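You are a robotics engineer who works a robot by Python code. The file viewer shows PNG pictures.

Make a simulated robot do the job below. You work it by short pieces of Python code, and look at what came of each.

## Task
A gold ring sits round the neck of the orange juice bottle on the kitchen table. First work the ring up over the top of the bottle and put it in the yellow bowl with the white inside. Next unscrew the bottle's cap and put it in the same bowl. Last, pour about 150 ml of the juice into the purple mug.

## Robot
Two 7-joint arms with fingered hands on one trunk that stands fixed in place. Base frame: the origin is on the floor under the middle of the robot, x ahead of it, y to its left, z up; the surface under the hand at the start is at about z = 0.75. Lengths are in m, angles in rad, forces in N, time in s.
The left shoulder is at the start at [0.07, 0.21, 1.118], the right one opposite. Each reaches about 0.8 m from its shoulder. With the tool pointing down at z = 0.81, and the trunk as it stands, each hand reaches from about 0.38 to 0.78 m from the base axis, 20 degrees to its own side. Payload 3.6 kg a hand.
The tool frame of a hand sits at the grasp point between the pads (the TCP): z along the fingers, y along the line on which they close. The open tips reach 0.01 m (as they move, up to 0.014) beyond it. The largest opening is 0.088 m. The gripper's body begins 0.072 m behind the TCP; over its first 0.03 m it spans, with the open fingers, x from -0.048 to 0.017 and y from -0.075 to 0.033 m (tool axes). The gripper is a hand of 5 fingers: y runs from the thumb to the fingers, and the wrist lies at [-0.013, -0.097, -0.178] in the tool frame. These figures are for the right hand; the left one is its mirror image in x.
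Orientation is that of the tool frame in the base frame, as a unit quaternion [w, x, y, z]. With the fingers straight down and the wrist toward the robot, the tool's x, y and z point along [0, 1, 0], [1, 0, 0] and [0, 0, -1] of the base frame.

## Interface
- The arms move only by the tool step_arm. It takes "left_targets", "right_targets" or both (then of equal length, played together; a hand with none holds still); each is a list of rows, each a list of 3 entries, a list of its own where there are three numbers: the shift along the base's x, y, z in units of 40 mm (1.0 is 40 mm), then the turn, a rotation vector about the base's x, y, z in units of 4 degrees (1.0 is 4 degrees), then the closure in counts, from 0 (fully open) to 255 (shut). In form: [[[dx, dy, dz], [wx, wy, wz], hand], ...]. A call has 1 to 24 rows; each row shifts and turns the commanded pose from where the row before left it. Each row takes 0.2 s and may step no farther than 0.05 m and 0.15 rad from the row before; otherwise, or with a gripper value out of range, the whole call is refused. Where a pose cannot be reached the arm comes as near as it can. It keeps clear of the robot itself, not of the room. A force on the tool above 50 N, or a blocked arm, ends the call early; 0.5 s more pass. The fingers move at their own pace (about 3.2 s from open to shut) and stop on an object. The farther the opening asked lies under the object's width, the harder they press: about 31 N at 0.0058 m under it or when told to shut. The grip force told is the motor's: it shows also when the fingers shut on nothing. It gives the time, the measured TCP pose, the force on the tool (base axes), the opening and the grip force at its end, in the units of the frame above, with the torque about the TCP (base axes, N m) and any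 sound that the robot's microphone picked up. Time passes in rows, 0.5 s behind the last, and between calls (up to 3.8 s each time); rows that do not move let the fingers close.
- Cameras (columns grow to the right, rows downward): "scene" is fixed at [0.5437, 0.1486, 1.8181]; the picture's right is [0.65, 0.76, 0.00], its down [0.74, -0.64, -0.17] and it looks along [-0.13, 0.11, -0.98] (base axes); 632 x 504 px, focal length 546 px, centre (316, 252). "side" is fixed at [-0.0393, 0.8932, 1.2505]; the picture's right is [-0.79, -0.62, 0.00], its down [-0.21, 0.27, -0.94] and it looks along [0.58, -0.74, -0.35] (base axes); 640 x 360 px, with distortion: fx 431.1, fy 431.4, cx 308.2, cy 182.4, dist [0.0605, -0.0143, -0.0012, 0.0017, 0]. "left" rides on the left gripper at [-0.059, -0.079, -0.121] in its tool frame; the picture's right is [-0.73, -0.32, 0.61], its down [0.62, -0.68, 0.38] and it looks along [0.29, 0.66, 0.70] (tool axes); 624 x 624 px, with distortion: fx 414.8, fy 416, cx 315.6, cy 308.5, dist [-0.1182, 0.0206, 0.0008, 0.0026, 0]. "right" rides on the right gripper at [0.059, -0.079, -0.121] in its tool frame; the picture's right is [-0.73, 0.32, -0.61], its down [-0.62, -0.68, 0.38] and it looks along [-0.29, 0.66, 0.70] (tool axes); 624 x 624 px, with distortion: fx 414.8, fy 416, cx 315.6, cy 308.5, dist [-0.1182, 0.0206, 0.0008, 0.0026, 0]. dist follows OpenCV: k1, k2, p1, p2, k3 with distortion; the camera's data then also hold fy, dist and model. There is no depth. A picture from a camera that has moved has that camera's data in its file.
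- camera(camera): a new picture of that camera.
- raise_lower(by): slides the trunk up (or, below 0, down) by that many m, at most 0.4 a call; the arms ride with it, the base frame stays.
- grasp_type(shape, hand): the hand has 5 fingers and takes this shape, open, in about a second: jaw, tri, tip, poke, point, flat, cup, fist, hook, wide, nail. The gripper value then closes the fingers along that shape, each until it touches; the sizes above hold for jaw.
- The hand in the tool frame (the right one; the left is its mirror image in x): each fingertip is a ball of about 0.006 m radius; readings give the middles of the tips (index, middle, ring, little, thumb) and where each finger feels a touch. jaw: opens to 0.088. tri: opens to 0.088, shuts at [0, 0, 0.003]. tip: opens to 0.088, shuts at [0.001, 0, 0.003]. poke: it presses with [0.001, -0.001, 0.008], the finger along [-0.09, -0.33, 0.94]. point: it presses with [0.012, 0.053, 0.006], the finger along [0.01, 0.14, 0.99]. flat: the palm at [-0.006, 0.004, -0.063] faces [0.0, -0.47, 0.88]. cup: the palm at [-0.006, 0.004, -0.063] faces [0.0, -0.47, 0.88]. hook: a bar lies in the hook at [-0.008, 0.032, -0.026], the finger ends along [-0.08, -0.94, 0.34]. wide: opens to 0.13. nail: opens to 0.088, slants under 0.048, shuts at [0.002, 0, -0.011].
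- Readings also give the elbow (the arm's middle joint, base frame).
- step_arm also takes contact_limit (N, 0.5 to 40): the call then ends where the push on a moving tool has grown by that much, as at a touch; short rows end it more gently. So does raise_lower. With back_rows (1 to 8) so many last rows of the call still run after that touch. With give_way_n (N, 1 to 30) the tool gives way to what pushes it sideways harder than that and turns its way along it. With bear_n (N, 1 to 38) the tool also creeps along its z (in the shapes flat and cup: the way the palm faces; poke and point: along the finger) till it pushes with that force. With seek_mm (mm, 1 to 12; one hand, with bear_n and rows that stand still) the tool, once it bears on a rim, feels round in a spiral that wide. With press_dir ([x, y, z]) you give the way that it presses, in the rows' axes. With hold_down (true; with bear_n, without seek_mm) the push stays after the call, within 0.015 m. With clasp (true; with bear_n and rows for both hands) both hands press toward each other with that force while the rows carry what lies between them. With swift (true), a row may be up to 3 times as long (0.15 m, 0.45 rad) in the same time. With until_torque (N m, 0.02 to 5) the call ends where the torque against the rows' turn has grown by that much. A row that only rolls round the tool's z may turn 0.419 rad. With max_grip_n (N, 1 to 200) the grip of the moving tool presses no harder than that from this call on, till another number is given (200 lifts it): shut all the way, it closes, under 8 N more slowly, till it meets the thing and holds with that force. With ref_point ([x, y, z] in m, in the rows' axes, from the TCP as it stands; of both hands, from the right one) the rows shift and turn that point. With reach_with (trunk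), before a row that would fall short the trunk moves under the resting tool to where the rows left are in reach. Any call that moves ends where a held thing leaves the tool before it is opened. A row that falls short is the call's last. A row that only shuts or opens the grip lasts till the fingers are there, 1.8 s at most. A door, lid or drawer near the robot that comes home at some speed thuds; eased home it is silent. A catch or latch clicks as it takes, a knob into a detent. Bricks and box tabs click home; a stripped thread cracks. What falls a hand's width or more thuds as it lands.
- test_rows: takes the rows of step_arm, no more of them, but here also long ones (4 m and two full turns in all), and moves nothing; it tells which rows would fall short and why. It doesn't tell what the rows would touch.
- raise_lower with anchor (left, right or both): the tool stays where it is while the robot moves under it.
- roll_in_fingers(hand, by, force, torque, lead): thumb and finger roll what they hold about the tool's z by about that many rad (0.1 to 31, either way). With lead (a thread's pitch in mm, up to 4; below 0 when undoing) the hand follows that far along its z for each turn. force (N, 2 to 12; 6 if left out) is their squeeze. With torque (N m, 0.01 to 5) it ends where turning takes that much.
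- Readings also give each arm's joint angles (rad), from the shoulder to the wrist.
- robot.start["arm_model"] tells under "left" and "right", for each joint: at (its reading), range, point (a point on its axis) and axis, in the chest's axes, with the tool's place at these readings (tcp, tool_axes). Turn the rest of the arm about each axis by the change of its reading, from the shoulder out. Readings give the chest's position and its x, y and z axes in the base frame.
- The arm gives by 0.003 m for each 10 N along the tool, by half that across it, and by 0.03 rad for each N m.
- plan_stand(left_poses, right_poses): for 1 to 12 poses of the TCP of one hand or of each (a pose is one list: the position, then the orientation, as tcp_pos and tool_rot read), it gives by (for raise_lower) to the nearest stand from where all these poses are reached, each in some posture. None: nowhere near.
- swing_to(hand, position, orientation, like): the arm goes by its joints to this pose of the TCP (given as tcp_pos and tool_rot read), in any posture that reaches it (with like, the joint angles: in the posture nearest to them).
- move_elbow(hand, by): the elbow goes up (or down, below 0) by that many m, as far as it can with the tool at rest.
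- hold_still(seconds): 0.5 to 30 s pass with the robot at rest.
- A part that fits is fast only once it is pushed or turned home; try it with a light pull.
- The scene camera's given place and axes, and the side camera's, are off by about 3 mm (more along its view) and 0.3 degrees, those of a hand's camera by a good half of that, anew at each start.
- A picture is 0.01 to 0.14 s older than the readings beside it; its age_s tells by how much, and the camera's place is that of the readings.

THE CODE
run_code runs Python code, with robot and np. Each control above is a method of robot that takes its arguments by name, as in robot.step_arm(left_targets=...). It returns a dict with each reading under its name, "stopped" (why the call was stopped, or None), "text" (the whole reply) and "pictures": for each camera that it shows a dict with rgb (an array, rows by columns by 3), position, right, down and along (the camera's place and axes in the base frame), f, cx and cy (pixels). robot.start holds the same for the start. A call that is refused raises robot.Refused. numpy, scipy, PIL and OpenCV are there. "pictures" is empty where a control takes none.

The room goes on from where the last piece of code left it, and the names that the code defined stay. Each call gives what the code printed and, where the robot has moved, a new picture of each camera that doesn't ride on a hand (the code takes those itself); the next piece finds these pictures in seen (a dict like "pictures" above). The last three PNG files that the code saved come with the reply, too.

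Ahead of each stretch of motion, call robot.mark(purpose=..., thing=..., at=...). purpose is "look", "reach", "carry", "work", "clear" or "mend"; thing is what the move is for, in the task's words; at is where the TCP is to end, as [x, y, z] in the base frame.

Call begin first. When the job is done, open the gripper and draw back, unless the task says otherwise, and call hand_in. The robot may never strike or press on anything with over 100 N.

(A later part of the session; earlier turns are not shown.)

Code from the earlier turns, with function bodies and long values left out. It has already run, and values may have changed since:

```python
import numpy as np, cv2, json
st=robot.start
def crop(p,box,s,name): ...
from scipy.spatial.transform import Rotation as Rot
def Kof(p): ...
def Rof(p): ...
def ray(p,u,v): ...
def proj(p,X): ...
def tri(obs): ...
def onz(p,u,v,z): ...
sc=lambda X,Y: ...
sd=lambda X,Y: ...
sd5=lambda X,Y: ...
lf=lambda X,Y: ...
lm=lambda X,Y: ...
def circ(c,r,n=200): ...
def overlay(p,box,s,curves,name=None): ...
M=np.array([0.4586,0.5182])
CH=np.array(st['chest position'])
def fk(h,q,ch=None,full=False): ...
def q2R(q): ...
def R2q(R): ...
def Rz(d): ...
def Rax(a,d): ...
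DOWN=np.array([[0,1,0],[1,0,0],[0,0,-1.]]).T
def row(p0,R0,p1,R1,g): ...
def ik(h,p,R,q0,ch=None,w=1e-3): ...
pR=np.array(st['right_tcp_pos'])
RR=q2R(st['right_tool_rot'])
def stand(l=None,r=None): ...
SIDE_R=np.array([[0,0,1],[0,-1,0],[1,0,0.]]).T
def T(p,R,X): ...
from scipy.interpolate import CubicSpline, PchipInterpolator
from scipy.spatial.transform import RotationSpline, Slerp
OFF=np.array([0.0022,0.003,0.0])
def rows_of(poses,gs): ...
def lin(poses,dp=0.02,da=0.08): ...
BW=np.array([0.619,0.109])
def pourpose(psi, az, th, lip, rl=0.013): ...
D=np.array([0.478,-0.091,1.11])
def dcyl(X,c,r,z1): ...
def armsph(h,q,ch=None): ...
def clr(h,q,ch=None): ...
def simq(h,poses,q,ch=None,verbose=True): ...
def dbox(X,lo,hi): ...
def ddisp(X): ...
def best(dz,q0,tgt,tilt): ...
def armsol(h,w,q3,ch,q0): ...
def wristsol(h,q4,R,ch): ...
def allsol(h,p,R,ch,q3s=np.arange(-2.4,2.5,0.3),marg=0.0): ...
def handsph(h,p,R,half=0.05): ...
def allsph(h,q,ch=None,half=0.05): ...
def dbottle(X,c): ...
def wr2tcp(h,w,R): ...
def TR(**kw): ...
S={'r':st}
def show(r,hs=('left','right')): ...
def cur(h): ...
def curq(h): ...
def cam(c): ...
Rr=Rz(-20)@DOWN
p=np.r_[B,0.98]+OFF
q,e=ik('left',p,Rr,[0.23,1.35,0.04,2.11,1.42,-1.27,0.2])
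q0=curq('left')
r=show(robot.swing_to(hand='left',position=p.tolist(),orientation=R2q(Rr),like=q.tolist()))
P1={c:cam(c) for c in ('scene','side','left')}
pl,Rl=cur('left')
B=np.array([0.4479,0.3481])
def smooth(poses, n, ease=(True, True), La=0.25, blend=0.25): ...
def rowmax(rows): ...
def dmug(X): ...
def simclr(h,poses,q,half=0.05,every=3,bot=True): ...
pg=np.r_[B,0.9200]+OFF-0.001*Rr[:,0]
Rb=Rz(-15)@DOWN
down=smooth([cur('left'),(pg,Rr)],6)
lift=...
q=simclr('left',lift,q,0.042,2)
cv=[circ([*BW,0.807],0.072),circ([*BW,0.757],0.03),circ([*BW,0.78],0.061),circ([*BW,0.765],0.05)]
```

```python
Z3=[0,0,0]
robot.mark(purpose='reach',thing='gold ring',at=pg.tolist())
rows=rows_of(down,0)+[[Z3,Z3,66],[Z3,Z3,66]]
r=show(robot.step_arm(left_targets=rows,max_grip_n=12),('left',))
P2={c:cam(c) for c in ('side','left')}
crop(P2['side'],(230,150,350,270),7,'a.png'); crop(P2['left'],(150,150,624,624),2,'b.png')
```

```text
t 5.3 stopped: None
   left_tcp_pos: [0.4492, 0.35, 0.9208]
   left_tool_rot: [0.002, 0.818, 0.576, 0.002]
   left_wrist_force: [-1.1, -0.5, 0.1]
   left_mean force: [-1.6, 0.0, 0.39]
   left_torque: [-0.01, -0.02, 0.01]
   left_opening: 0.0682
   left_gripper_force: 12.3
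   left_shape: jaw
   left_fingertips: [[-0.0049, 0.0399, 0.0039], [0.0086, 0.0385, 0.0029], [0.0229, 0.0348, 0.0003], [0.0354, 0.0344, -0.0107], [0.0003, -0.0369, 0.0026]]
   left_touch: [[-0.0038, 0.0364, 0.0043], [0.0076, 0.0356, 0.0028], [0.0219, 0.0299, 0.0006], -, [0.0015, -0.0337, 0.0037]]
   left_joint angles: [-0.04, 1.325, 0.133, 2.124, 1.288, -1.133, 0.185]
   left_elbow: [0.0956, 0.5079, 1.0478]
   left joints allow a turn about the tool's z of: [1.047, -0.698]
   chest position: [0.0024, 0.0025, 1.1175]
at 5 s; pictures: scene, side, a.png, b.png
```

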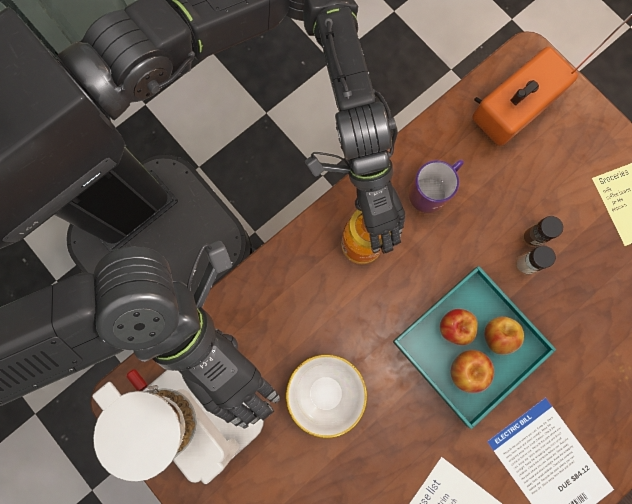

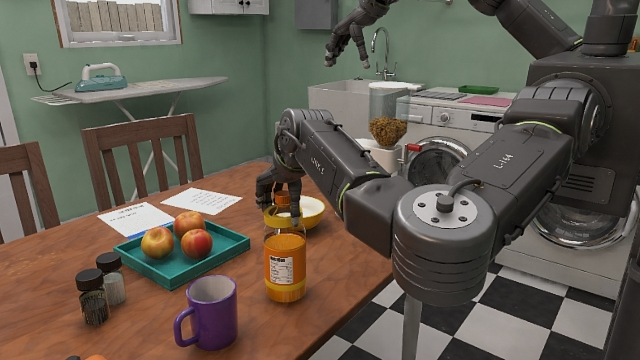

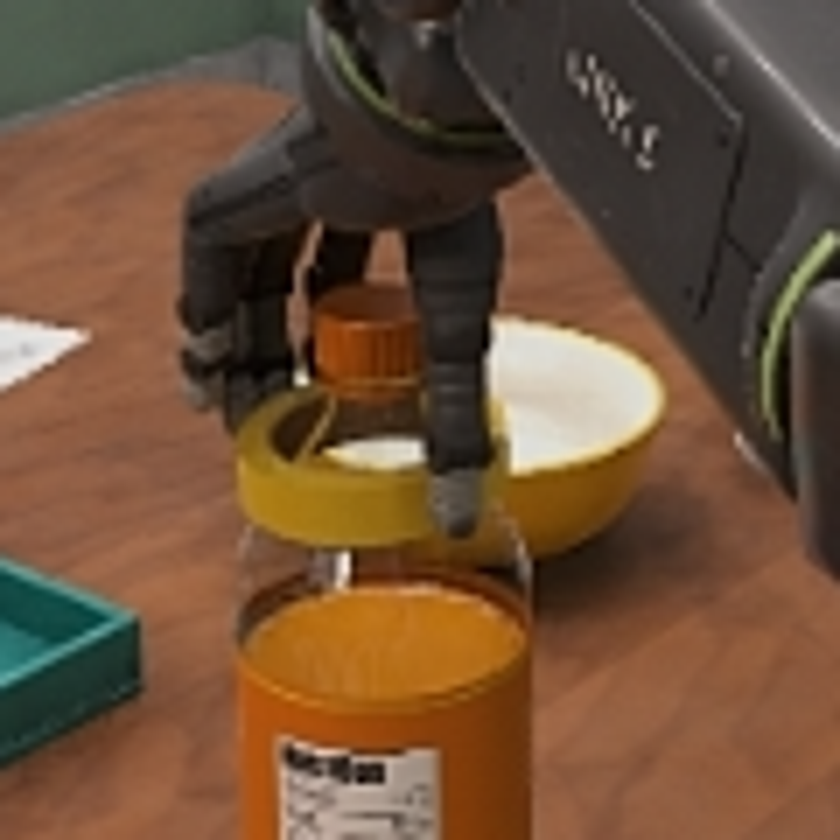

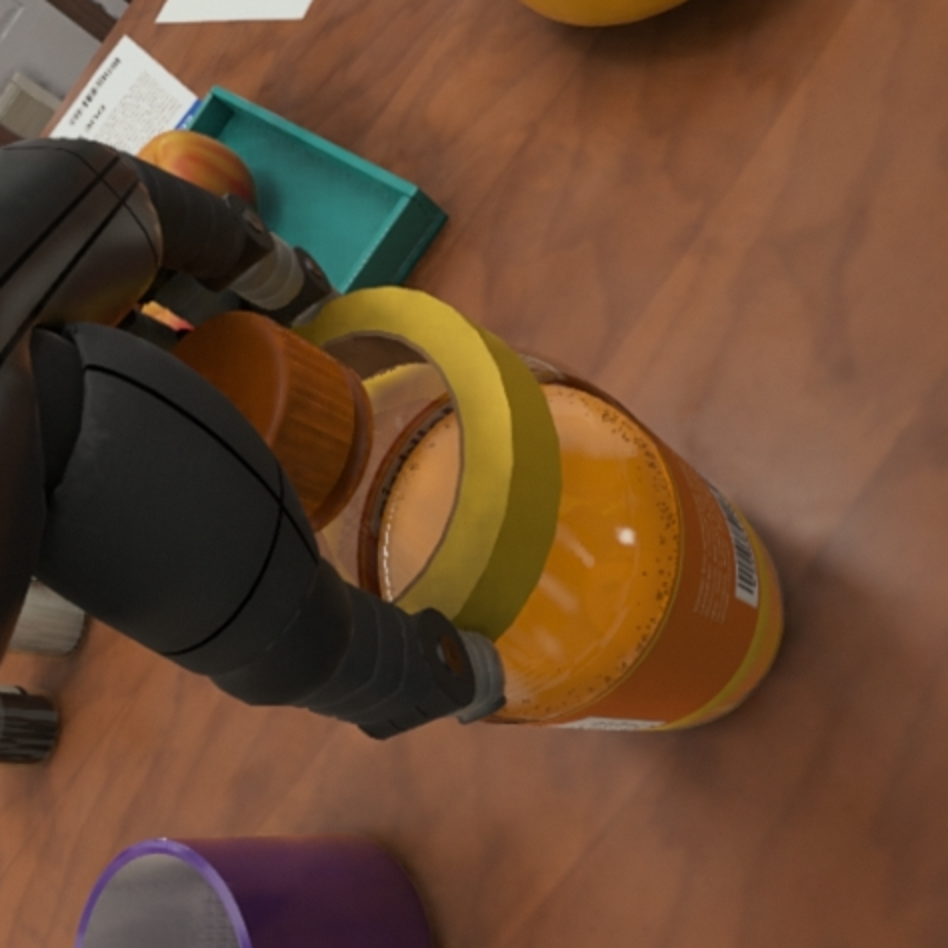

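```python
Rb=Rz(-3)@DOWN
pb=np.r_[BW,0.0]+OFF-0.003*Rb[:,0]-0.002*Rb[:,1]
lift=smooth([(pg,Rr),(pg+[0,0,0.056],Rr),(pg+[0.010,-0.014,0.070],Rr),(np.r_[0.505,0.255,0.975],Rr),(pb+[-0.012,0.01,0.865],Rb),(pb+[0,0,0.80],Rb)],22,blend=0.33)
rows=rows_of(lift,66); print(rowmax(rows))
t=TR(left_targets=rows+[[[0,0,-0.7],Z3,66]]); print(t)
if t.startswith('every'):
    robot.mark(purpose='carry',thing='gold ring',at=(pb+[0,0,0.775]).tolist())
    r=show(robot.step_arm(left_targets=rows),('left',))
    P3={c:cam(c) for c in ('side','left')}
    crop(P3['side'],(230,150,350,270),7,'a.png'); overlay(P3['left'],(150,150,624,624),2,cv,'b.png')
```

```text
(np.float64(0.0288), 0.055)
every row is in reach
t 10.1 stopped: None
   left_tcp_pos: [0.6171, 0.1092, 0.7994]
   left_tool_rot: [0.001, 0.725, 0.689, -0.001]
   left_wrist_force: [-0.6, -0.9, 0.0]
   left_torque: [-0.02, -0.03, 0.01]
   left_opening: 0.0682
   left_gripper_force: 12.4
   left_shape: jaw
   left_fingertips: [[-0.0049, 0.0399, 0.0039], [0.0086, 0.0385, 0.0029], [0.0229, 0.0348, 0.0003], [0.0355, 0.0365, -0.0102], [0.0003, -0.0369, 0.0026]]
   left_touch: [[-0.0034, 0.0361, 0.003], [0.008, 0.0355, 0.0028], [0.0214, 0.0302, -0.0003], -, [0.001, -0.0332, 0.0027]]
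   left_joint angles: [1.183, 0.546, -1.438, 1.504, 0.688, -1.103, 1.063]
   left_elbow: [0.3253, 0.3449, 1.0152]
   left joints allow a turn about the tool's z of: [1.745, -1.396]
   chest position: [0.0032, 0.0004, 1.1179]
at 10 s; pictures: scene, side, a.png, b.png
```

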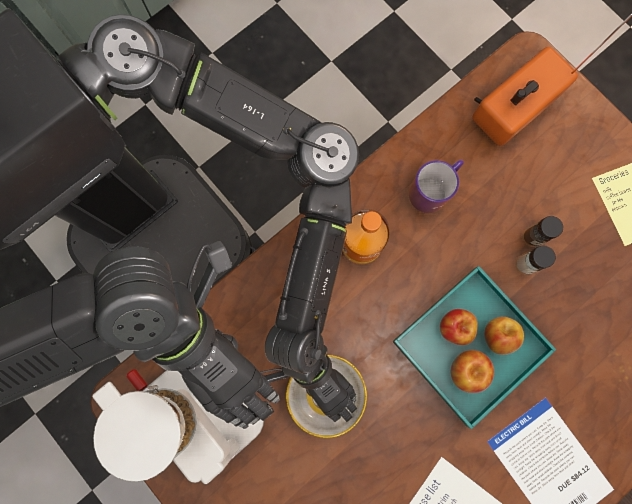

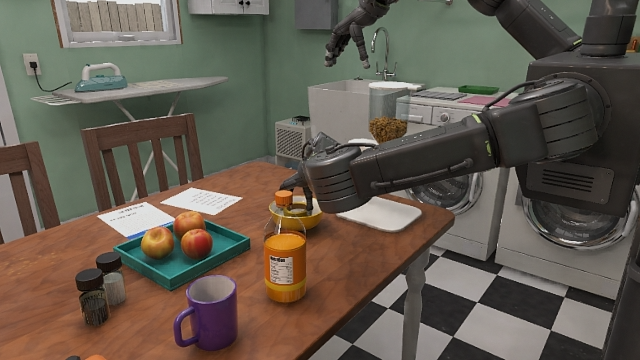

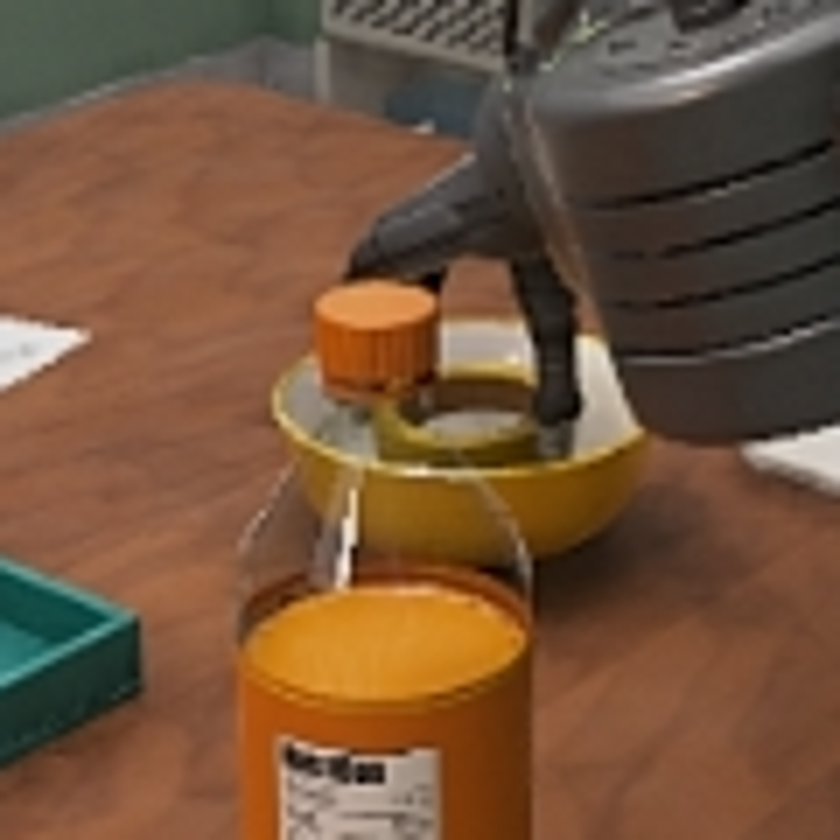

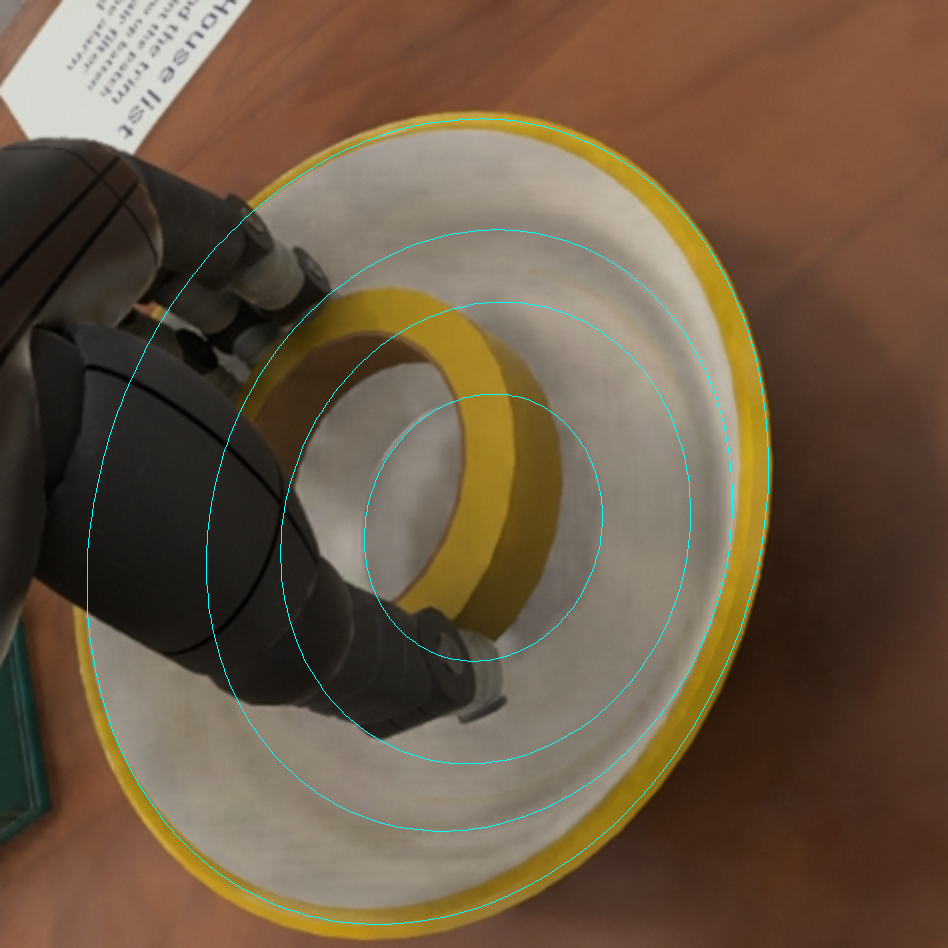

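```python
r=show(robot.step_arm(left_targets=[[[0,0,-0.112],Z3,66]]*6,contact_limit=3),('left',))
P3={c:cam(c) for c in ('left',)}
overlay(P3['left'],(150,150,624,624),2,cv[:2],'b.png');
```

```text
t 12.1 stopped: stopped in row 6 (left hand): the force on the tool changed by as much as was asked; the commanded pose now lies on the row's line, as far along as the tool got
   left_tcp_pos: [0.6184, 0.1093, 0.7761]
   left_tool_rot: [0.001, 0.725, 0.689, -0.001]
   left_wrist_force: [0.2, -0.1, -0.7]
   left_torque: [0.02, 0.02, 0.01]
   left_opening: 0.0682
   left_gripper_force: 12.1
   left_shape: jaw
   left_fingertips: [[-0.0049, 0.0399, 0.0039], [0.0086, 0.0385, 0.0029], [0.0229, 0.0348, 0.0003], [0.0348, 0.0367, -0.012], [0.0003, -0.0369, 0.0026]]
   left_touch: [[-0.0038, 0.0359, 0.0036], [0.0072, 0.0343, 0.003], [0.0223, 0.03, -0.0003], -, [0.0003, -0.0332, 0.0034]]
   left_joint angles: [1.141, 0.529, -1.443, 1.459, 0.649, -1.058, 1.066]
   left_elbow: [0.3261, 0.3417, 1.0049]
   left joints allow a turn about the tool's z of: [1.571, -1.571]
   chest position: [0.0033, 0.0005, 1.1178]
   stopped in row 6 (left hand): the force on the tool changed by as much as was asked; the commanded pose now lies on the row's line, as far along as the tool got
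at 12 s; pictures: scene, side, b.png
```

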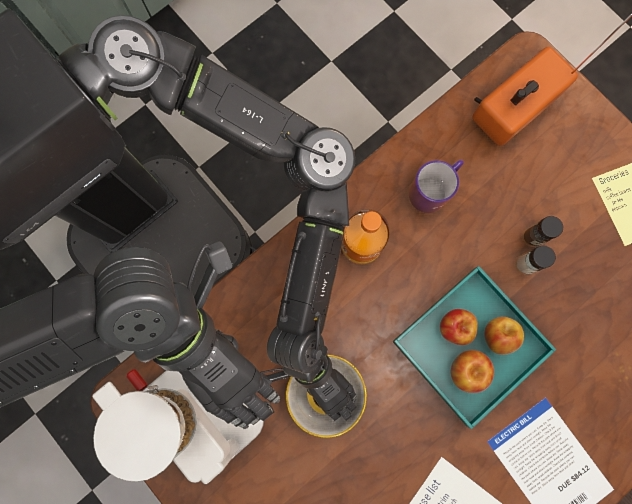

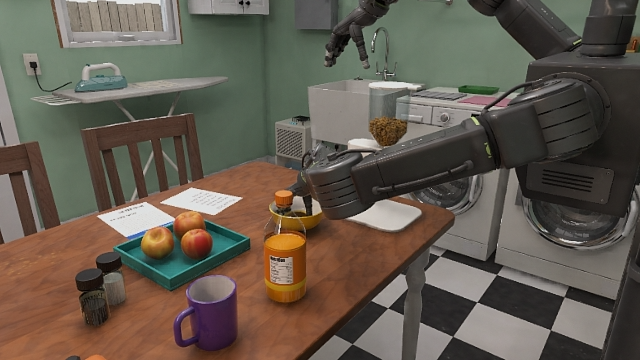

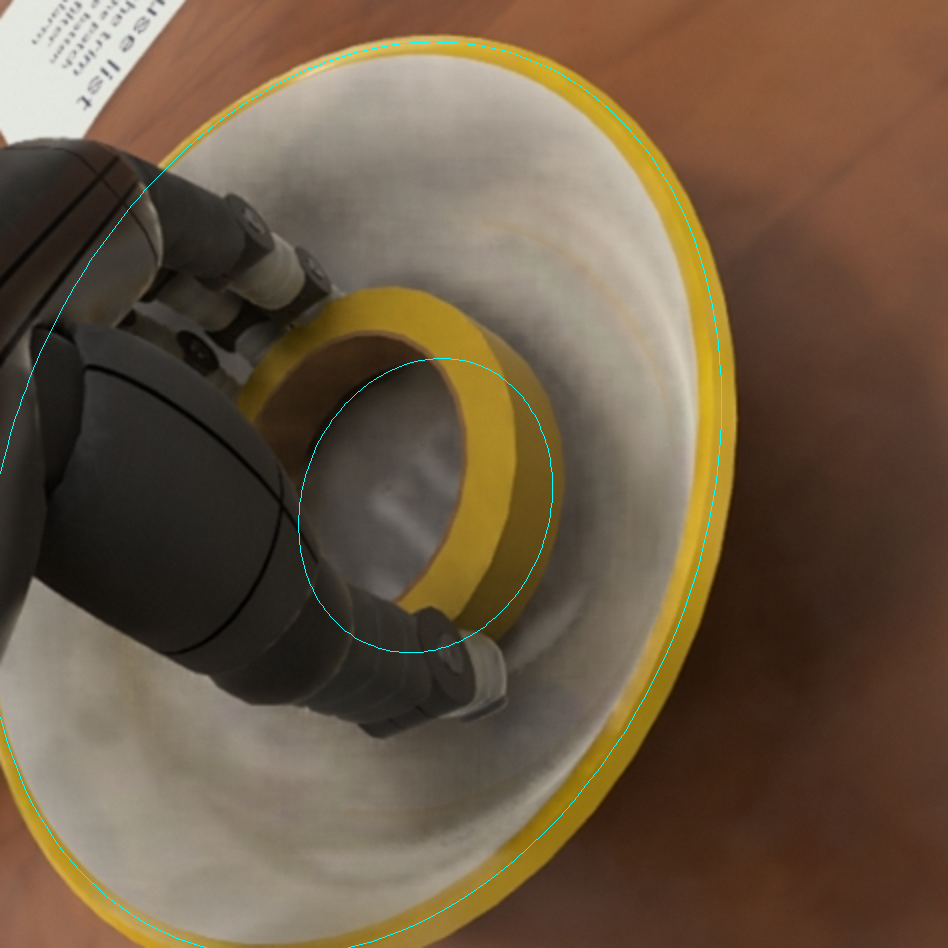

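```python
YR=103
Rh=Rz(YR)@SIDE_R; ph=np.r_[B,0.84]+0.005*Rh[:,2]+OFF
qs=[curq('right'),[1.95,0.45,-1.65,2.08,-1.85,0.95,-1.45],[1.05,0.58,-1.35,2.30,-2.25,0.62,-1.55]]
wp=[cur('right')]+[fk('right',q) for q in qs[1:]]
wp.append((wr2tcp('right',[0.275,-0.04,0.87],Rh),Rh))
for q in qs: X,R,pts,_=fk('right',q,None,True); print(X,pts[3],pts[5],R[:,2])
rp=smooth(wp,22); print(rowmax(rows_of(rp,0)))
q=simclr('right',rp,curq('right'),0.05,2)
ap=smooth([rp[-1],(ph-0.10*Rh[:,2]+[-0.02,0,0.015],Rh),(ph-0.05*Rh[:,2]+[0,0,0.005],Rh),(ph,Rh)],12)
q=simclr('right',ap,q,0.072,2)
print(TR(right_targets=rows_of(rp[::2]+ap[1:],0)))
# worst case over elbow places
for p,R in rp[2::2]:
    w=p+R@np.array([-0.013,-0.097,-0.178]); o=[]
    for q3 in np.arange(-2.4,-0.5,0.2):
        qq,e=armsol('right',w,q3,CH,[1,0.3,2])
        if e<1e-3 and qq[1]>-0.4: o.append(clr('right',qq))
    print(np.round(w,2),round(min(o),3))
```

```text
[0.5025 0.0712 1.1681] [ 0.3021 -0.2143  1.3207] [0.4053 0.0586 1.3457] [ 0.0018 -0.0004 -1.    ]
[0.4208 0.0937 1.0552] [ 0.3394 -0.317   1.2226] [ 0.3578 -0.0252  1.2071] [-0.1467  0.4445 -0.8837]
[0.3119 0.1241 0.9724] [ 0.3095 -0.354   0.9879] [ 0.3198 -0.0665  1.0417] [-0.485   0.749  -0.4514]
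(np.float64(0.0252), 0.118)
1 [0.5   0.074 1.154] [ 2.28  0.14 -1.75  1.52 -1.48  1.36 -1.78] el [ 0.31 -0.23  1.31] err 0.000 bottle arm 0.407 all 0.316 mug 0.502 disp/table 0.103
3 [0.48  0.078 1.125] [ 2.23  0.24 -1.73  1.71 -1.54  1.22 -1.68] el [ 0.31 -0.26  1.3 ] err 0.000 bottle arm 0.398 all 0.295 mug 0.475 disp/table 0.090
5 [0.452 0.085 1.089] [ 2.15  0.35 -1.73  1.91 -1.66  1.05 -1.56] el [ 0.32 -0.29  1.28] err 0.000 bottle arm 0.389 all 0.261 mug 0.443 disp/table 0.068
7 [0.422 0.093 1.057] [ 2.04  0.44 -1.73  2.07 -1.81  0.89 -1.43] el [ 0.33 -0.31  1.24] err 0.000 bottle arm 0.383 all 0.233 mug 0.414 disp/table 0.054
9 [0.385 0.102 1.03 ] [ 1.89  0.52 -1.72  2.2  -1.99  0.73 -1.32] el [ 0.34 -0.34  1.2 ] err 0.000 bottle arm 0.380 all 0.211 mug 0.391 disp/table 0.022
11 [0.342 0.111 1.007] [ 1.68  0.57 -1.7   2.29 -2.18  0.58 -1.25] el [ 0.34 -0.35  1.15] err 0.000 bottle arm 0.377 all 0.201 mug 0.375 disp/table 0.009
13 [0.315 0.12  0.982] [ 1.43  0.6  -1.66  2.31 -2.38  0.46 -1.21] el [ 0.34 -0.36  1.08] err 0.000 bottle arm 0.367 all 0.190 mug 0.361 disp/table 0.026
15 [0.312 0.131 0.953] [ 1.14  0.6  -1.57  2.27 -2.61  0.41 -1.17] el [ 0.32 -0.36  1.01] err 0.000 bottle arm 0.349 all 0.173 mug 0.343 disp/table 0.006
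17 [0.316 0.142 0.92 ] [ 0.74  0.56 -1.39  2.19 -2.86  0.34 -1.15] el [ 0.26 -0.35  0.92] err 0.000 bottle arm 0.336 all 0.157 mug 0.326 disp/table 0.016
19 [0.324 0.152 0.893] [ 0.36  0.45 -1.16  2.09 -2.86  0.25 -1.38] el [ 0.18 -0.32  0.85] err 0.000 bottle arm 0.328 all 0.148 mug 0.315 disp/table 0.037
21 [0.329 0.155 0.883] [ 0.24  0.39 -1.09  2.04 -2.86  0.21 -1.45] el [ 0.15 -0.3   0.84] err 0.000 bottle arm 0.325 all 0.145 mug 0.311 disp/table 0.050
1 [0.359 0.167 0.879] [ 0.34  0.36 -1.11  1.93 -2.82  0.17 -1.43] el [ 0.18 -0.29  0.84] err 0.000 bottle arm 0.303 all 0.117 mug 0.287 disp/table 0.033
3 [0.407 0.197 0.87 ] [ 0.49  0.26 -1.17  1.7  -2.76  0.09 -1.4 ] el [ 0.22 -0.26  0.86] err 0.000 bottle arm 0.259 all 0.088 mug 0.255 disp/table 0.027
5 [0.44  0.235 0.861] [ 0.6   0.12 -1.22  1.46 -2.73  0.01 -1.38] el [ 0.25 -0.22  0.87] err 0.000 bottle arm 0.215 all 0.066 mug 0.222 disp/table 0.019
7 [0.457 0.279 0.85 ] [ 0.67 -0.04 -1.26  1.21 -2.72 -0.08 -1.37] el [ 0.27 -0.17  0.88] err 0.000 bottle arm 0.168 all 0.046 mug 0.182 disp/table 0.021
9 [0.457 0.331 0.842] [ 0.7  -0.23 -1.28  0.94 -2.73 -0.16 -1.37] el [ 0.26 -0.11  0.9 ] err 0.000 bottle arm 0.117 all 0.022 mug 0.133 disp/table 0.017
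11 [0.449 0.356 0.84 ] [ 0.69 -0.33 -1.28  0.82 -2.74 -0.19 -1.39] el [ 0.26 -0.08  0.91] err 0.000 bottle arm 0.095 all 0.009 mug 0.107 disp/table 0.015
right hand would fall short: row 23 (row 23: the arm would meet the robot's body; short by 0.008 m and 0.0 rad; another posture of the arm reaches the last pose; with reach_with the robot looks for a place from which the rows are in reach)
[0.4  0.05 1.33] -0.029
[0.39 0.03 1.3 ] -0.014
[ 0.37 -0.    1.26] -0.006
[ 0.36 -0.02  1.21] -0.002
[ 0.34 -0.05  1.16] 0.01
[ 0.33 -0.06  1.11] 0.008
[ 0.32 -0.07  1.06] 0.026
[ 0.32 -0.07  1.01] 0.006
[ 0.3  -0.06  0.94] 0.012
[ 0.28 -0.05  0.89] 0.014
[ 0.28 -0.04  0.87] 0.015
at 12 s; pictures: scene, side
```

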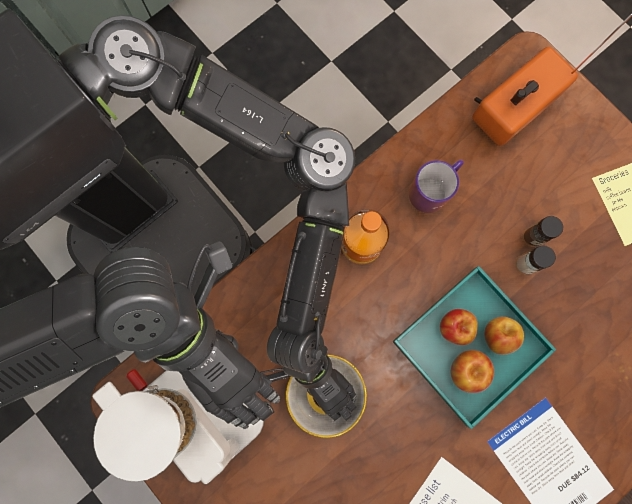

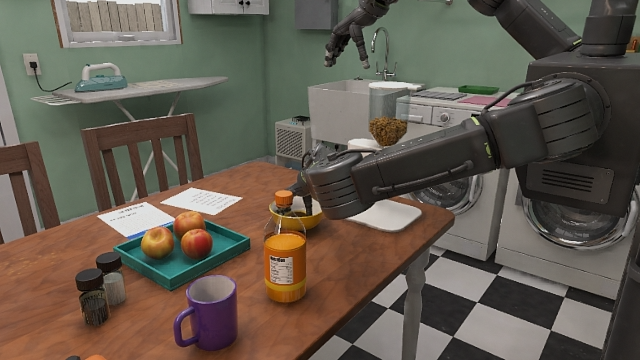

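```python
def rplan(YR,z=0.845,extra=0.0):
    Rh=Rz(YR)@SIDE_R; ph=np.r_[B,z]+(0.005+extra)*Rh[:,2]+OFF
    p0,R0=cur('right'); sl=Slerp([0,1],Rot.from_matrix([R0,Rh])); f=lambda k: sl(k).as_matrix()
    wp=[(p0,R0),(wr2tcp('right',[0.295,-0.01,1.23],f(0.42)),f(0.42)),(wr2tcp('right',[0.262,-0.045,1.06],f(0.8)),f(0.8)),(wr2tcp('right',[0.262,-0.02,0.89],Rh),Rh)]
    rp=smooth(wp,22)
    ap=smooth([rp[-1],(ph-0.105*Rh[:,2]+[-0.045,0,0.02],Rh),(ph-0.05*Rh[:,2]+[-0.003,0,0.005],Rh),(ph,Rh)],12)
    return rp,ap
for YR in (106,110,114,118):
    for ex in (0,0.01):
        rp,ap=rplan(YR,0.845,ex); print(YR,ex,TR(right_targets=rows_of(rp[::2]+ap[1:],0))[:150])
rp,ap=rplan(110); print(rowmax(rows_of(rp,0)))
q=simclr('right',rp,curq('right'),0.05,2);q=simclr('right',ap,q,0.072,2)
```

```text
106 0 every row is in reach
106 0.01 right hand would fall short: row 23 (row 23: the arm would meet the robot's body; short by 0.008 m and 0.0 rad; the last pose is in reach with the tru
110 0 every row is in reach
110 0.01 right hand would fall short: row 23 (row 23: the arm would meet the robot's body; short by 0.008 m and 0.0 rad; the last pose is in reach with the tru
114 0 every row is in reach
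114 0.01 right hand would fall short: row 22, 23 (row 22: the arm would meet the robot's body; short by 0.004 m and 0.0 rad; the last pose is in reach with the
118 0 right hand would fall short: row 22, 23 (row 22: the arm would meet the robot's body; short by 0.007 m and 0.0 rad; the last pose is in reach with the
118 0.01 right hand would fall short: row 22, 23 (row 22: the arm would meet the robot's body; short by 0.017 m and 0.0 rad; the last pose is in reach with the
(np.float64(0.0244), 0.112)
1 [0.494 0.076 1.161] [ 2.3   0.13 -1.74  1.5  -1.46  1.39 -1.76] el [ 0.3  -0.22  1.32] err 0.000 bottle arm 0.411 all 0.317 mug 0.504 disp/table 0.105
3 [0.461 0.086 1.148] [ 2.29  0.2  -1.7   1.68 -1.47  1.3  -1.59] el [ 0.3  -0.24  1.32] err 0.000 bottle arm 0.410 all 0.301 mug 0.484 disp/table 0.094
5 [0.422 0.099 1.129] [ 2.26  0.28 -1.67  1.89 -1.53  1.18 -1.38] el [ 0.31 -0.27  1.31] err 0.000 bottle arm 0.408 all 0.273 mug 0.458 disp/table 0.093
7 [0.388 0.111 1.109] [ 2.2   0.35 -1.66  2.08 -1.67  1.04 -1.15] el [ 0.31 -0.29  1.29] err 0.000 bottle arm 0.405 all 0.248 mug 0.435 disp/table 0.096
9 [0.359 0.122 1.086] [ 2.1   0.39 -1.65  2.24 -1.91  0.93 -0.9 ] el [ 0.33 -0.3   1.26] err 0.000 bottle arm 0.398 all 0.228 mug 0.413 disp/table 0.103
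11 [0.334 0.132 1.063] [ 1.89  0.44 -1.63  2.37 -2.28  0.9  -0.66] el [ 0.35 -0.31  1.21] err 0.000 bottle arm 0.391 all 0.213 mug 0.395 disp/table 0.079
13 [0.313 0.14  1.037] [ 1.59  0.46 -1.63  2.45 -2.69  0.89 -0.51] el [ 0.36 -0.32  1.12] err 0.000 bottle arm 0.381 all 0.201 mug 0.376 disp/table 0.061
15 [0.302 0.151 1.004] [ 0.95  0.45 -1.36  2.43 -2.86  0.85 -0.89] el [ 0.31 -0.32  0.96] err 0.000 bottle arm 0.361 all 0.185 mug 0.353 disp/table 0.063
17 [0.295 0.164 0.96 ] [ 0.48  0.4  -1.18  2.3  -2.86  0.62 -1.28] el [ 0.22 -0.3   0.86] err 0.000 bottle arm 0.334 all 0.158 mug 0.325 disp/table 0.060
19 [0.293 0.176 0.919] [ 0.36  0.38 -1.19  2.15 -2.86  0.36 -1.38] el [ 0.18 -0.3   0.85] err 0.000 bottle arm 0.317 all 0.142 mug 0.303 disp/table 0.064
21 [0.292 0.18  0.903] [ 0.34  0.37 -1.21  2.08 -2.86  0.26 -1.4 ] el [ 0.18 -0.3   0.84] err 0.000 bottle arm 0.312 all 0.137 mug 0.296 disp/table 0.066
1 [0.324 0.186 0.897] [ 0.44  0.36 -1.23  1.98 -2.8   0.2  -1.37] el [ 0.21 -0.29  0.85] err 0.000 bottle arm 0.294 all 0.100 mug 0.268 disp/table 0.044
3 [0.379 0.207 0.885] [ 0.61  0.29 -1.3   1.75 -2.72  0.07 -1.33] el [ 0.25 -0.27  0.88] err 0.000 bottle arm 0.256 all 0.067 mug 0.238 disp/table 0.015
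5 [0.421 0.238 0.872] [ 0.75  0.17 -1.38  1.48 -2.67 -0.05 -1.28] el [ 0.28 -0.23  0.9 ] err 0.000 bottle arm 0.216 all 0.045 mug 0.207 disp/table -0.003
7 [0.453 0.277 0.858] [ 0.84 -0.   -1.46  1.18 -2.65 -0.19 -1.21] el [ 0.3  -0.18  0.92] err 0.000 bottle arm 0.172 all 0.037 mug 0.174 disp/table -0.014
9 [0.46  0.329 0.847] [ 0.88 -0.23 -1.52  0.84 -2.66 -0.31 -1.16] el [ 0.3  -0.11  0.93] err 0.000 bottle arm 0.120 all 0.023 mug 0.127 disp/table 0.006
11 [0.448 0.356 0.845] [ 0.86 -0.33 -1.52  0.73 -2.66 -0.33 -1.17] el [ 0.28 -0.08  0.94] err 0.000 bottle arm 0.095 all 0.009 mug 0.098 disp/table 0.020
at 12 s; pictures: scene, side
```

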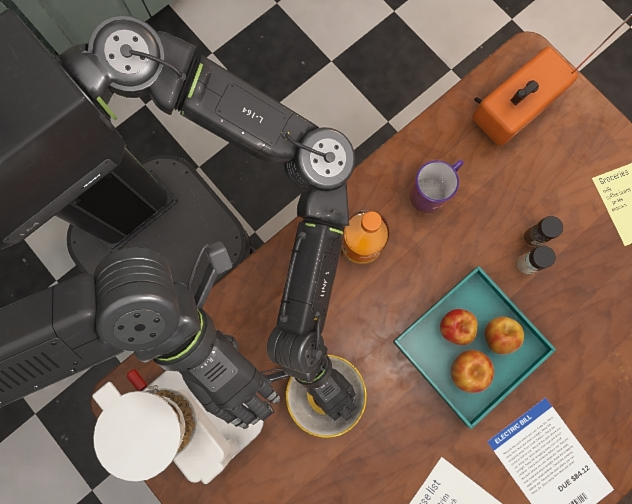

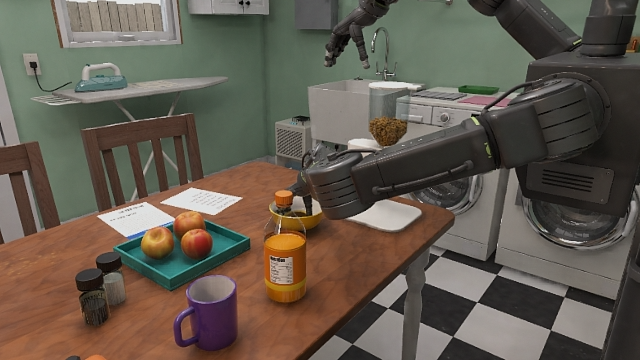

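```python
def ddisp(X,table=True):
    X=np.atleast_2d(X); a=np.linalg.norm(X[:,:2]-D[:2],axis=1)-0.054; b=np.maximum(X[:,2]-1.11,0.98-X[:,2])
    jar=np.where((a>0)&(b>0),np.hypot(a,b),np.maximum(a,b))
    L=[jar,dbox(X,[0.398,-0.107,1.10],[0.43,-0.075,1.11]),dbox(X,[0.44,-0.13,0.87],[0.59,-0.05,0.955]),dbox(X,[0.378,-0.101,0.95],[0.42,-0.081,0.97]),dbox(X,[0.41,-0.1,0.91],[0.44,-0.082,0.968]),
        dbox(X,[0.56,-0.11,0.75],[0.595,-0.07,0.95]),dbox(X,[0.39,-0.175,0.74],[0.605,-0.01,0.765])]
    if table: L.append(dbox(X,[0.315,-0.26,0.71],[1.1,0.95,0.752]))
    return np.minimum.reduce(L)
def simboth(lp,rp,ql,qr,every=2,hl=0.05,hr=0.05):
    for i in range(1,len(lp)):
        ql,e1=ik('left',*lp[i],ql); qr,e2=ik('right',*rp[i],qr)
        a=allsph('left',ql,None,hl); b=allsph('right',qr,None,hr)
        d=(np.linalg.norm(a[:,None,:3]-b[None,:,:3],axis=2)-a[:,None,3]-b[None,:,3]).min()
        if i%every==0: print(i,np.round(ql,2),np.round(qr,2),'err %.3f %.3f arms %.3f Lbot %.3f Lmug %.3f Rbot %.3f Rdisp %.3f Rtab %.3f'%(e1,e2,d,(dbottle(a[:,:3],B)-a[:,3]).min(),(dmug(a[:,:3])-a[:,3]).min(),(dbottle(b[:,:3],B)-b[:,3]).min(),(ddisp(b[:,:3],False)-b[:,3]).min(),(ddisp(b[:,:3])-b[:,3]).min()))
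    return ql,qr
p0,R0=cur('right'); sl=Slerp([0,1],Rot.from_matrix([R0,Rz(110)@SIDE_R])); f=lambda k: sl(k).as_matrix()
Re=Rz(100)@SIDE_R
wpR=[(p0,R0),(wr2tcp('right',[0.295,-0.015,1.23],f(0.42)),f(0.42)),(wr2tcp('right',[0.262,-0.045,1.06],f(0.8)),f(0.8)),(wr2tcp('right',[0.265,-0.02,0.92],f(0.97)),f(0.97)),(wr2tcp('right',[0.295,0.02,0.86],Re),Re)]
rp=smooth(wpR,24)
pl,Rl=cur('left'); Rc=Rz(-60)@DOWN
pc=np.r_[B,0.985]+OFF
lp=[(pl,Rl),(pl+[0,0,0.002],Rl)]+smooth([(pl+[0,0,0.004],Rl),(pl+[-0.002,0.002,0.06],Rl),(np.r_[0.56,0.185,0.94],Rz(-12)@DOWN),(np.r_[0.495,0.28,0.99],Rz(-35)@DOWN),(pc,Rc)],20)+[(pc,Rc)]*2
print(len(lp),len(rp),rowmax(rows_of(lp,0)),rowmax(rows_of(rp,0)))
ql,qr=simboth(lp,rp,curq('left'),curq('right'))
gl=[32]*6+[10]+[0]*17
print(TR(left_targets=rows_of(lp,gl),right_targets=rows_of(rp,0)))
```

```text
25 25 (np.float64(0.0327), 0.094) (np.float64(0.0286), 0.115)
2 [ 1.15  0.52 -1.44  1.45  0.66 -1.06  1.05] [ 2.3   0.13 -1.74  1.5  -1.46  1.39 -1.76] err 0.000 0.000 arms 0.141 Lbot 0.040 Lmug 0.177 Rbot 0.318 Rdisp 0.105 Rtab 0.105
4 [ 1.18  0.54 -1.43  1.48  0.69 -1.1   1.05] [ 2.29  0.21 -1.71  1.68 -1.47  1.31 -1.6 ] err 0.000 0.000 arms 0.106 Lbot 0.042 Lmug 0.180 Rbot 0.304 Rdisp 0.092 Rtab 0.092
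6 [ 1.24  0.58 -1.4   1.56  0.76 -1.18  1.02] [ 2.26  0.29 -1.67  1.9  -1.53  1.18 -1.38] err 0.000 0.000 arms 0.049 Lbot 0.054 Lmug 0.188 Rbot 0.276 Rdisp 0.089 Rtab 0.089
8 [ 1.31  0.7  -1.35  1.72  0.87 -1.24  0.95] [ 2.2   0.36 -1.66  2.09 -1.67  1.03 -1.15] err 0.000 0.000 arms 0.017 Lbot 0.074 Lmug 0.197 Rbot 0.252 Rdisp 0.091 Rtab 0.091
10 [ 1.35  0.88 -1.3   1.87  1.   -1.24  0.82] [ 2.09  0.41 -1.65  2.26 -1.93  0.93 -0.89] err 0.000 0.000 arms 0.039 Lbot 0.101 Lmug 0.214 Rbot 0.231 Rdisp 0.100 Rtab 0.100
12 [ 1.37  1.03 -1.25  1.95  1.16 -1.21  0.63] [ 1.86  0.45 -1.63  2.4  -2.31  0.9  -0.65] err 0.000 0.000 arms 0.051 Lbot 0.101 Lmug 0.238 Rbot 0.215 Rdisp 0.077 Rtab 0.077
14 [ 1.38  1.18 -1.2   1.97  1.38 -1.16  0.33] [ 1.55  0.47 -1.63  2.46 -2.74  0.88 -0.51] err 0.000 0.000 arms 0.090 Lbot 0.059 Lmug 0.239 Rbot 0.201 Rdisp 0.063 Rtab 0.063
16 [ 1.36  1.31 -1.16  1.96  1.6  -1.13  0.  ] [ 0.84  0.44 -1.31  2.4  -2.86  0.81 -0.98] err 0.000 0.000 arms 0.136 Lbot 0.025 Lmug 0.210 Rbot 0.178 Rdisp 0.068 Rtab 0.068
18 [ 1.33  1.4  -1.14  1.9   1.8  -1.15 -0.35] [ 0.48  0.4  -1.21  2.22 -2.86  0.48 -1.28] err 0.000 0.000 arms 0.170 Lbot 0.019 Lmug 0.183 Rbot 0.146 Rdisp 0.062 Rtab 0.062
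20 [ 1.31  1.44 -1.14  1.84  1.95 -1.21 -0.63] [ 0.3   0.31 -1.15  2.05 -2.86  0.31 -1.45] err 0.000 0.000 arms 0.157 Lbot 0.027 Lmug 0.164 Rbot 0.121 Rdisp 0.084 Rtab 0.084
22 [ 1.3   1.45 -1.14  1.81  2.   -1.25 -0.73] [ 0.26  0.21 -1.09  1.89 -2.86  0.23 -1.52] err 0.000 0.000 arms 0.138 Lbot 0.032 Lmug 0.157 Rbot 0.093 Rdisp 0.087 Rtab 0.059
24 [ 1.3   1.45 -1.14  1.81  2.   -1.25 -0.73] [ 0.24  0.16 -1.05  1.83 -2.86  0.22 -1.55] err 0.000 0.000 arms 0.133 Lbot 0.032 Lmug 0.157 Rbot 0.083 Rdisp 0.078 Rtab 0.050
every row is in reach
at 12 s; pictures: scene, side
```

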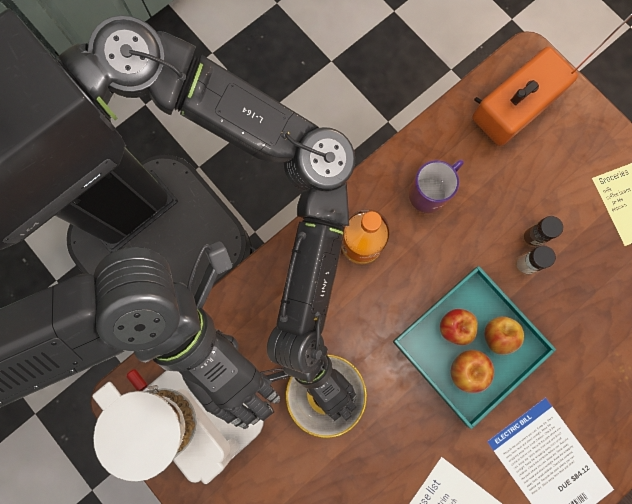

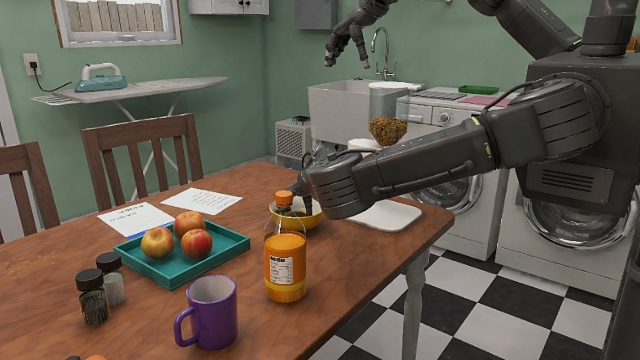

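```python
pl,Rl=cur('left')
robot.mark(purpose='clear',thing='gold ring',at=(pl+[0,0,0.05]).tolist())
rows=[[[0,0,0.05],Z3,32],[[0,0,0.05],Z3,32],[[0,0,0.05],Z3,32],[[0,0,0.15],Z3,32],[[0,0,0.3],Z3,32],[[0,0,0.4],Z3,32],[[0,0,0.25],Z3,32]]
r=show(robot.step_arm(left_targets=rows),('left',))
P3={c:cam(c) for c in ('left',)}
overlay(P3['left'],(150,150,624,624),2,cv[:2],'b.png');
pl,Rl=cur('left')
lp=smooth([(pl,Rl),(np.r_[0.585,0.18,0.86],Rz(-12)@DOWN),(np.r_[0.535,0.255,0.935],Rz(-28)@DOWN),(np.r_[0.49,0.305,0.988],Rz(-43)@DOWN),(pc,Rc)],16)+[(pc,Rc)]*8
wpR[0]=cur('right'); wpR[1]=(wr2tcp('right',[0.295,-0.025,1.23],f(0.42)),f(0.42))
rp=smooth(wpR,24)
print(len(lp),len(rp),rowmax(rows_of(lp,0)),rowmax(rows_of(rp,0)))
ql,qr=simboth(lp,rp,curq('left'),curq('right'))
print(TR(left_targets=rows_of(lp,0),right_targets=rows_of(rp,0)))
```

```text
t 13.9 stopped: None
   left_tcp_pos: [0.6179, 0.1084, 0.8257]
   left_tool_rot: [0.002, 0.725, 0.689, 0.0]
   left_wrist_force: [0.1, 0.8, 0.1]
   left_torque: [0.0, 0.01, 0.04]
   left_opening: 0.0783
   left_gripper_force: 0.0
   left_shape: jaw
   left_fingertips: [[-0.0049, 0.0436, 0.0018], [0.0098, 0.0444, 0.0036], [0.0234, 0.0455, 0.0004], [0.0351, 0.0439, -0.0137], [-0.0004, -0.0453, 0.003]]
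   left_joint angles: [1.208, 0.555, -1.398, 1.539, 0.716, -1.161, 1.038]
   left_elbow: [0.3297, 0.3472, 1.0231]
   left joints allow a turn about the tool's z of: [1.745, -1.396]
   chest position: [0.0031, 0.0004, 1.1179]
25 25 (np.float64(0.0297), 0.096) (np.float64(0.0286), 0.113)
2 [ 1.21  0.63 -1.39  1.59  0.76 -1.13  0.98] [ 2.3   0.14 -1.74  1.51 -1.46  1.39 -1.76] err 0.000 0.000 arms 0.101 Lbot 0.045 Lmug 0.181 Rbot 0.320 Rdisp 0.103 Rtab 0.103
4 [ 1.23  0.81 -1.37  1.72  0.88 -1.08  0.82] [ 2.29  0.22 -1.71  1.7  -1.47  1.3  -1.6 ] err 0.000 0.000 arms 0.098 Lbot 0.047 Lmug 0.189 Rbot 0.307 Rdisp 0.088 Rtab 0.088
6 [ 1.27  0.98 -1.34  1.82  1.06 -1.04  0.6 ] [ 2.26  0.32 -1.67  1.92 -1.53  1.17 -1.38] err 0.000 0.000 arms 0.104 Lbot 0.065 Lmug 0.214 Rbot 0.282 Rdisp 0.081 Rtab 0.081
8 [ 1.31  1.12 -1.28  1.88  1.29 -1.03  0.32] [ 2.2   0.4  -1.66  2.12 -1.68  1.03 -1.15] err 0.000 0.000 arms 0.106 Lbot 0.053 Lmug 0.218 Rbot 0.259 Rdisp 0.083 Rtab 0.083
10 [ 1.35  1.25 -1.22  1.9   1.53 -1.08  0.03] [ 2.08  0.45 -1.65  2.29 -1.94  0.92 -0.9 ] err 0.000 0.000 arms 0.126 Lbot 0.024 Lmug 0.201 Rbot 0.239 Rdisp 0.093 Rtab 0.093
12 [ 1.35  1.35 -1.17  1.88  1.75 -1.14 -0.28] [ 1.85  0.48 -1.62  2.41 -2.32  0.9  -0.65] err 0.000 0.000 arms 0.164 Lbot 0.018 Lmug 0.187 Rbot 0.221 Rdisp 0.077 Rtab 0.077
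14 [ 1.33  1.43 -1.16  1.84  1.94 -1.2  -0.6 ] [ 1.54  0.48 -1.62  2.47 -2.74  0.88 -0.51] err 0.000 0.000 arms 0.173 Lbot 0.024 Lmug 0.165 Rbot 0.203 Rdisp 0.064 Rtab 0.064
16 [ 1.32  1.45 -1.15  1.81  2.   -1.24 -0.73] [ 0.84  0.44 -1.31  2.4  -2.86  0.81 -0.98] err 0.000 0.000 arms 0.165 Lbot 0.032 Lmug 0.157 Rbot 0.178 Rdisp 0.068 Rtab 0.068
18 [ 1.32  1.45 -1.15  1.81  2.   -1.24 -0.73] [ 0.48  0.4  -1.21  2.22 -2.86  0.48 -1.28] err 0.000 0.000 arms 0.160 Lbot 0.032 Lmug 0.157 Rbot 0.146 Rdisp 0.062 Rtab 0.062
20 [ 1.32  1.45 -1.15  1.81  2.   -1.24 -0.73] [ 0.3   0.31 -1.15  2.05 -2.86  0.31 -1.45] err 0.000 0.000 arms 0.155 Lbot 0.032 Lmug 0.157 Rbot 0.121 Rdisp 0.084 Rtab 0.084
22 [ 1.32  1.45 -1.15  1.81  2.   -1.24 -0.73] [ 0.26  0.21 -1.09  1.89 -2.86  0.23 -1.52] err 0.000 0.000 arms 0.138 Lbot 0.032 Lmug 0.157 Rbot 0.093 Rdisp 0.087 Rtab 0.059
24 [ 1.32  1.45 -1.15  1.81  2.   -1.24 -0.73] [ 0.24  0.16 -1.05  1.83 -2.86  0.22 -1.55] err 0.000 0.000 arms 0.133 Lbot 0.032 Lmug 0.157 Rbot 0.083 Rdisp 0.078 Rtab 0.050
every row is in reach
at 14 s; pictures: scene, side, b.png
```

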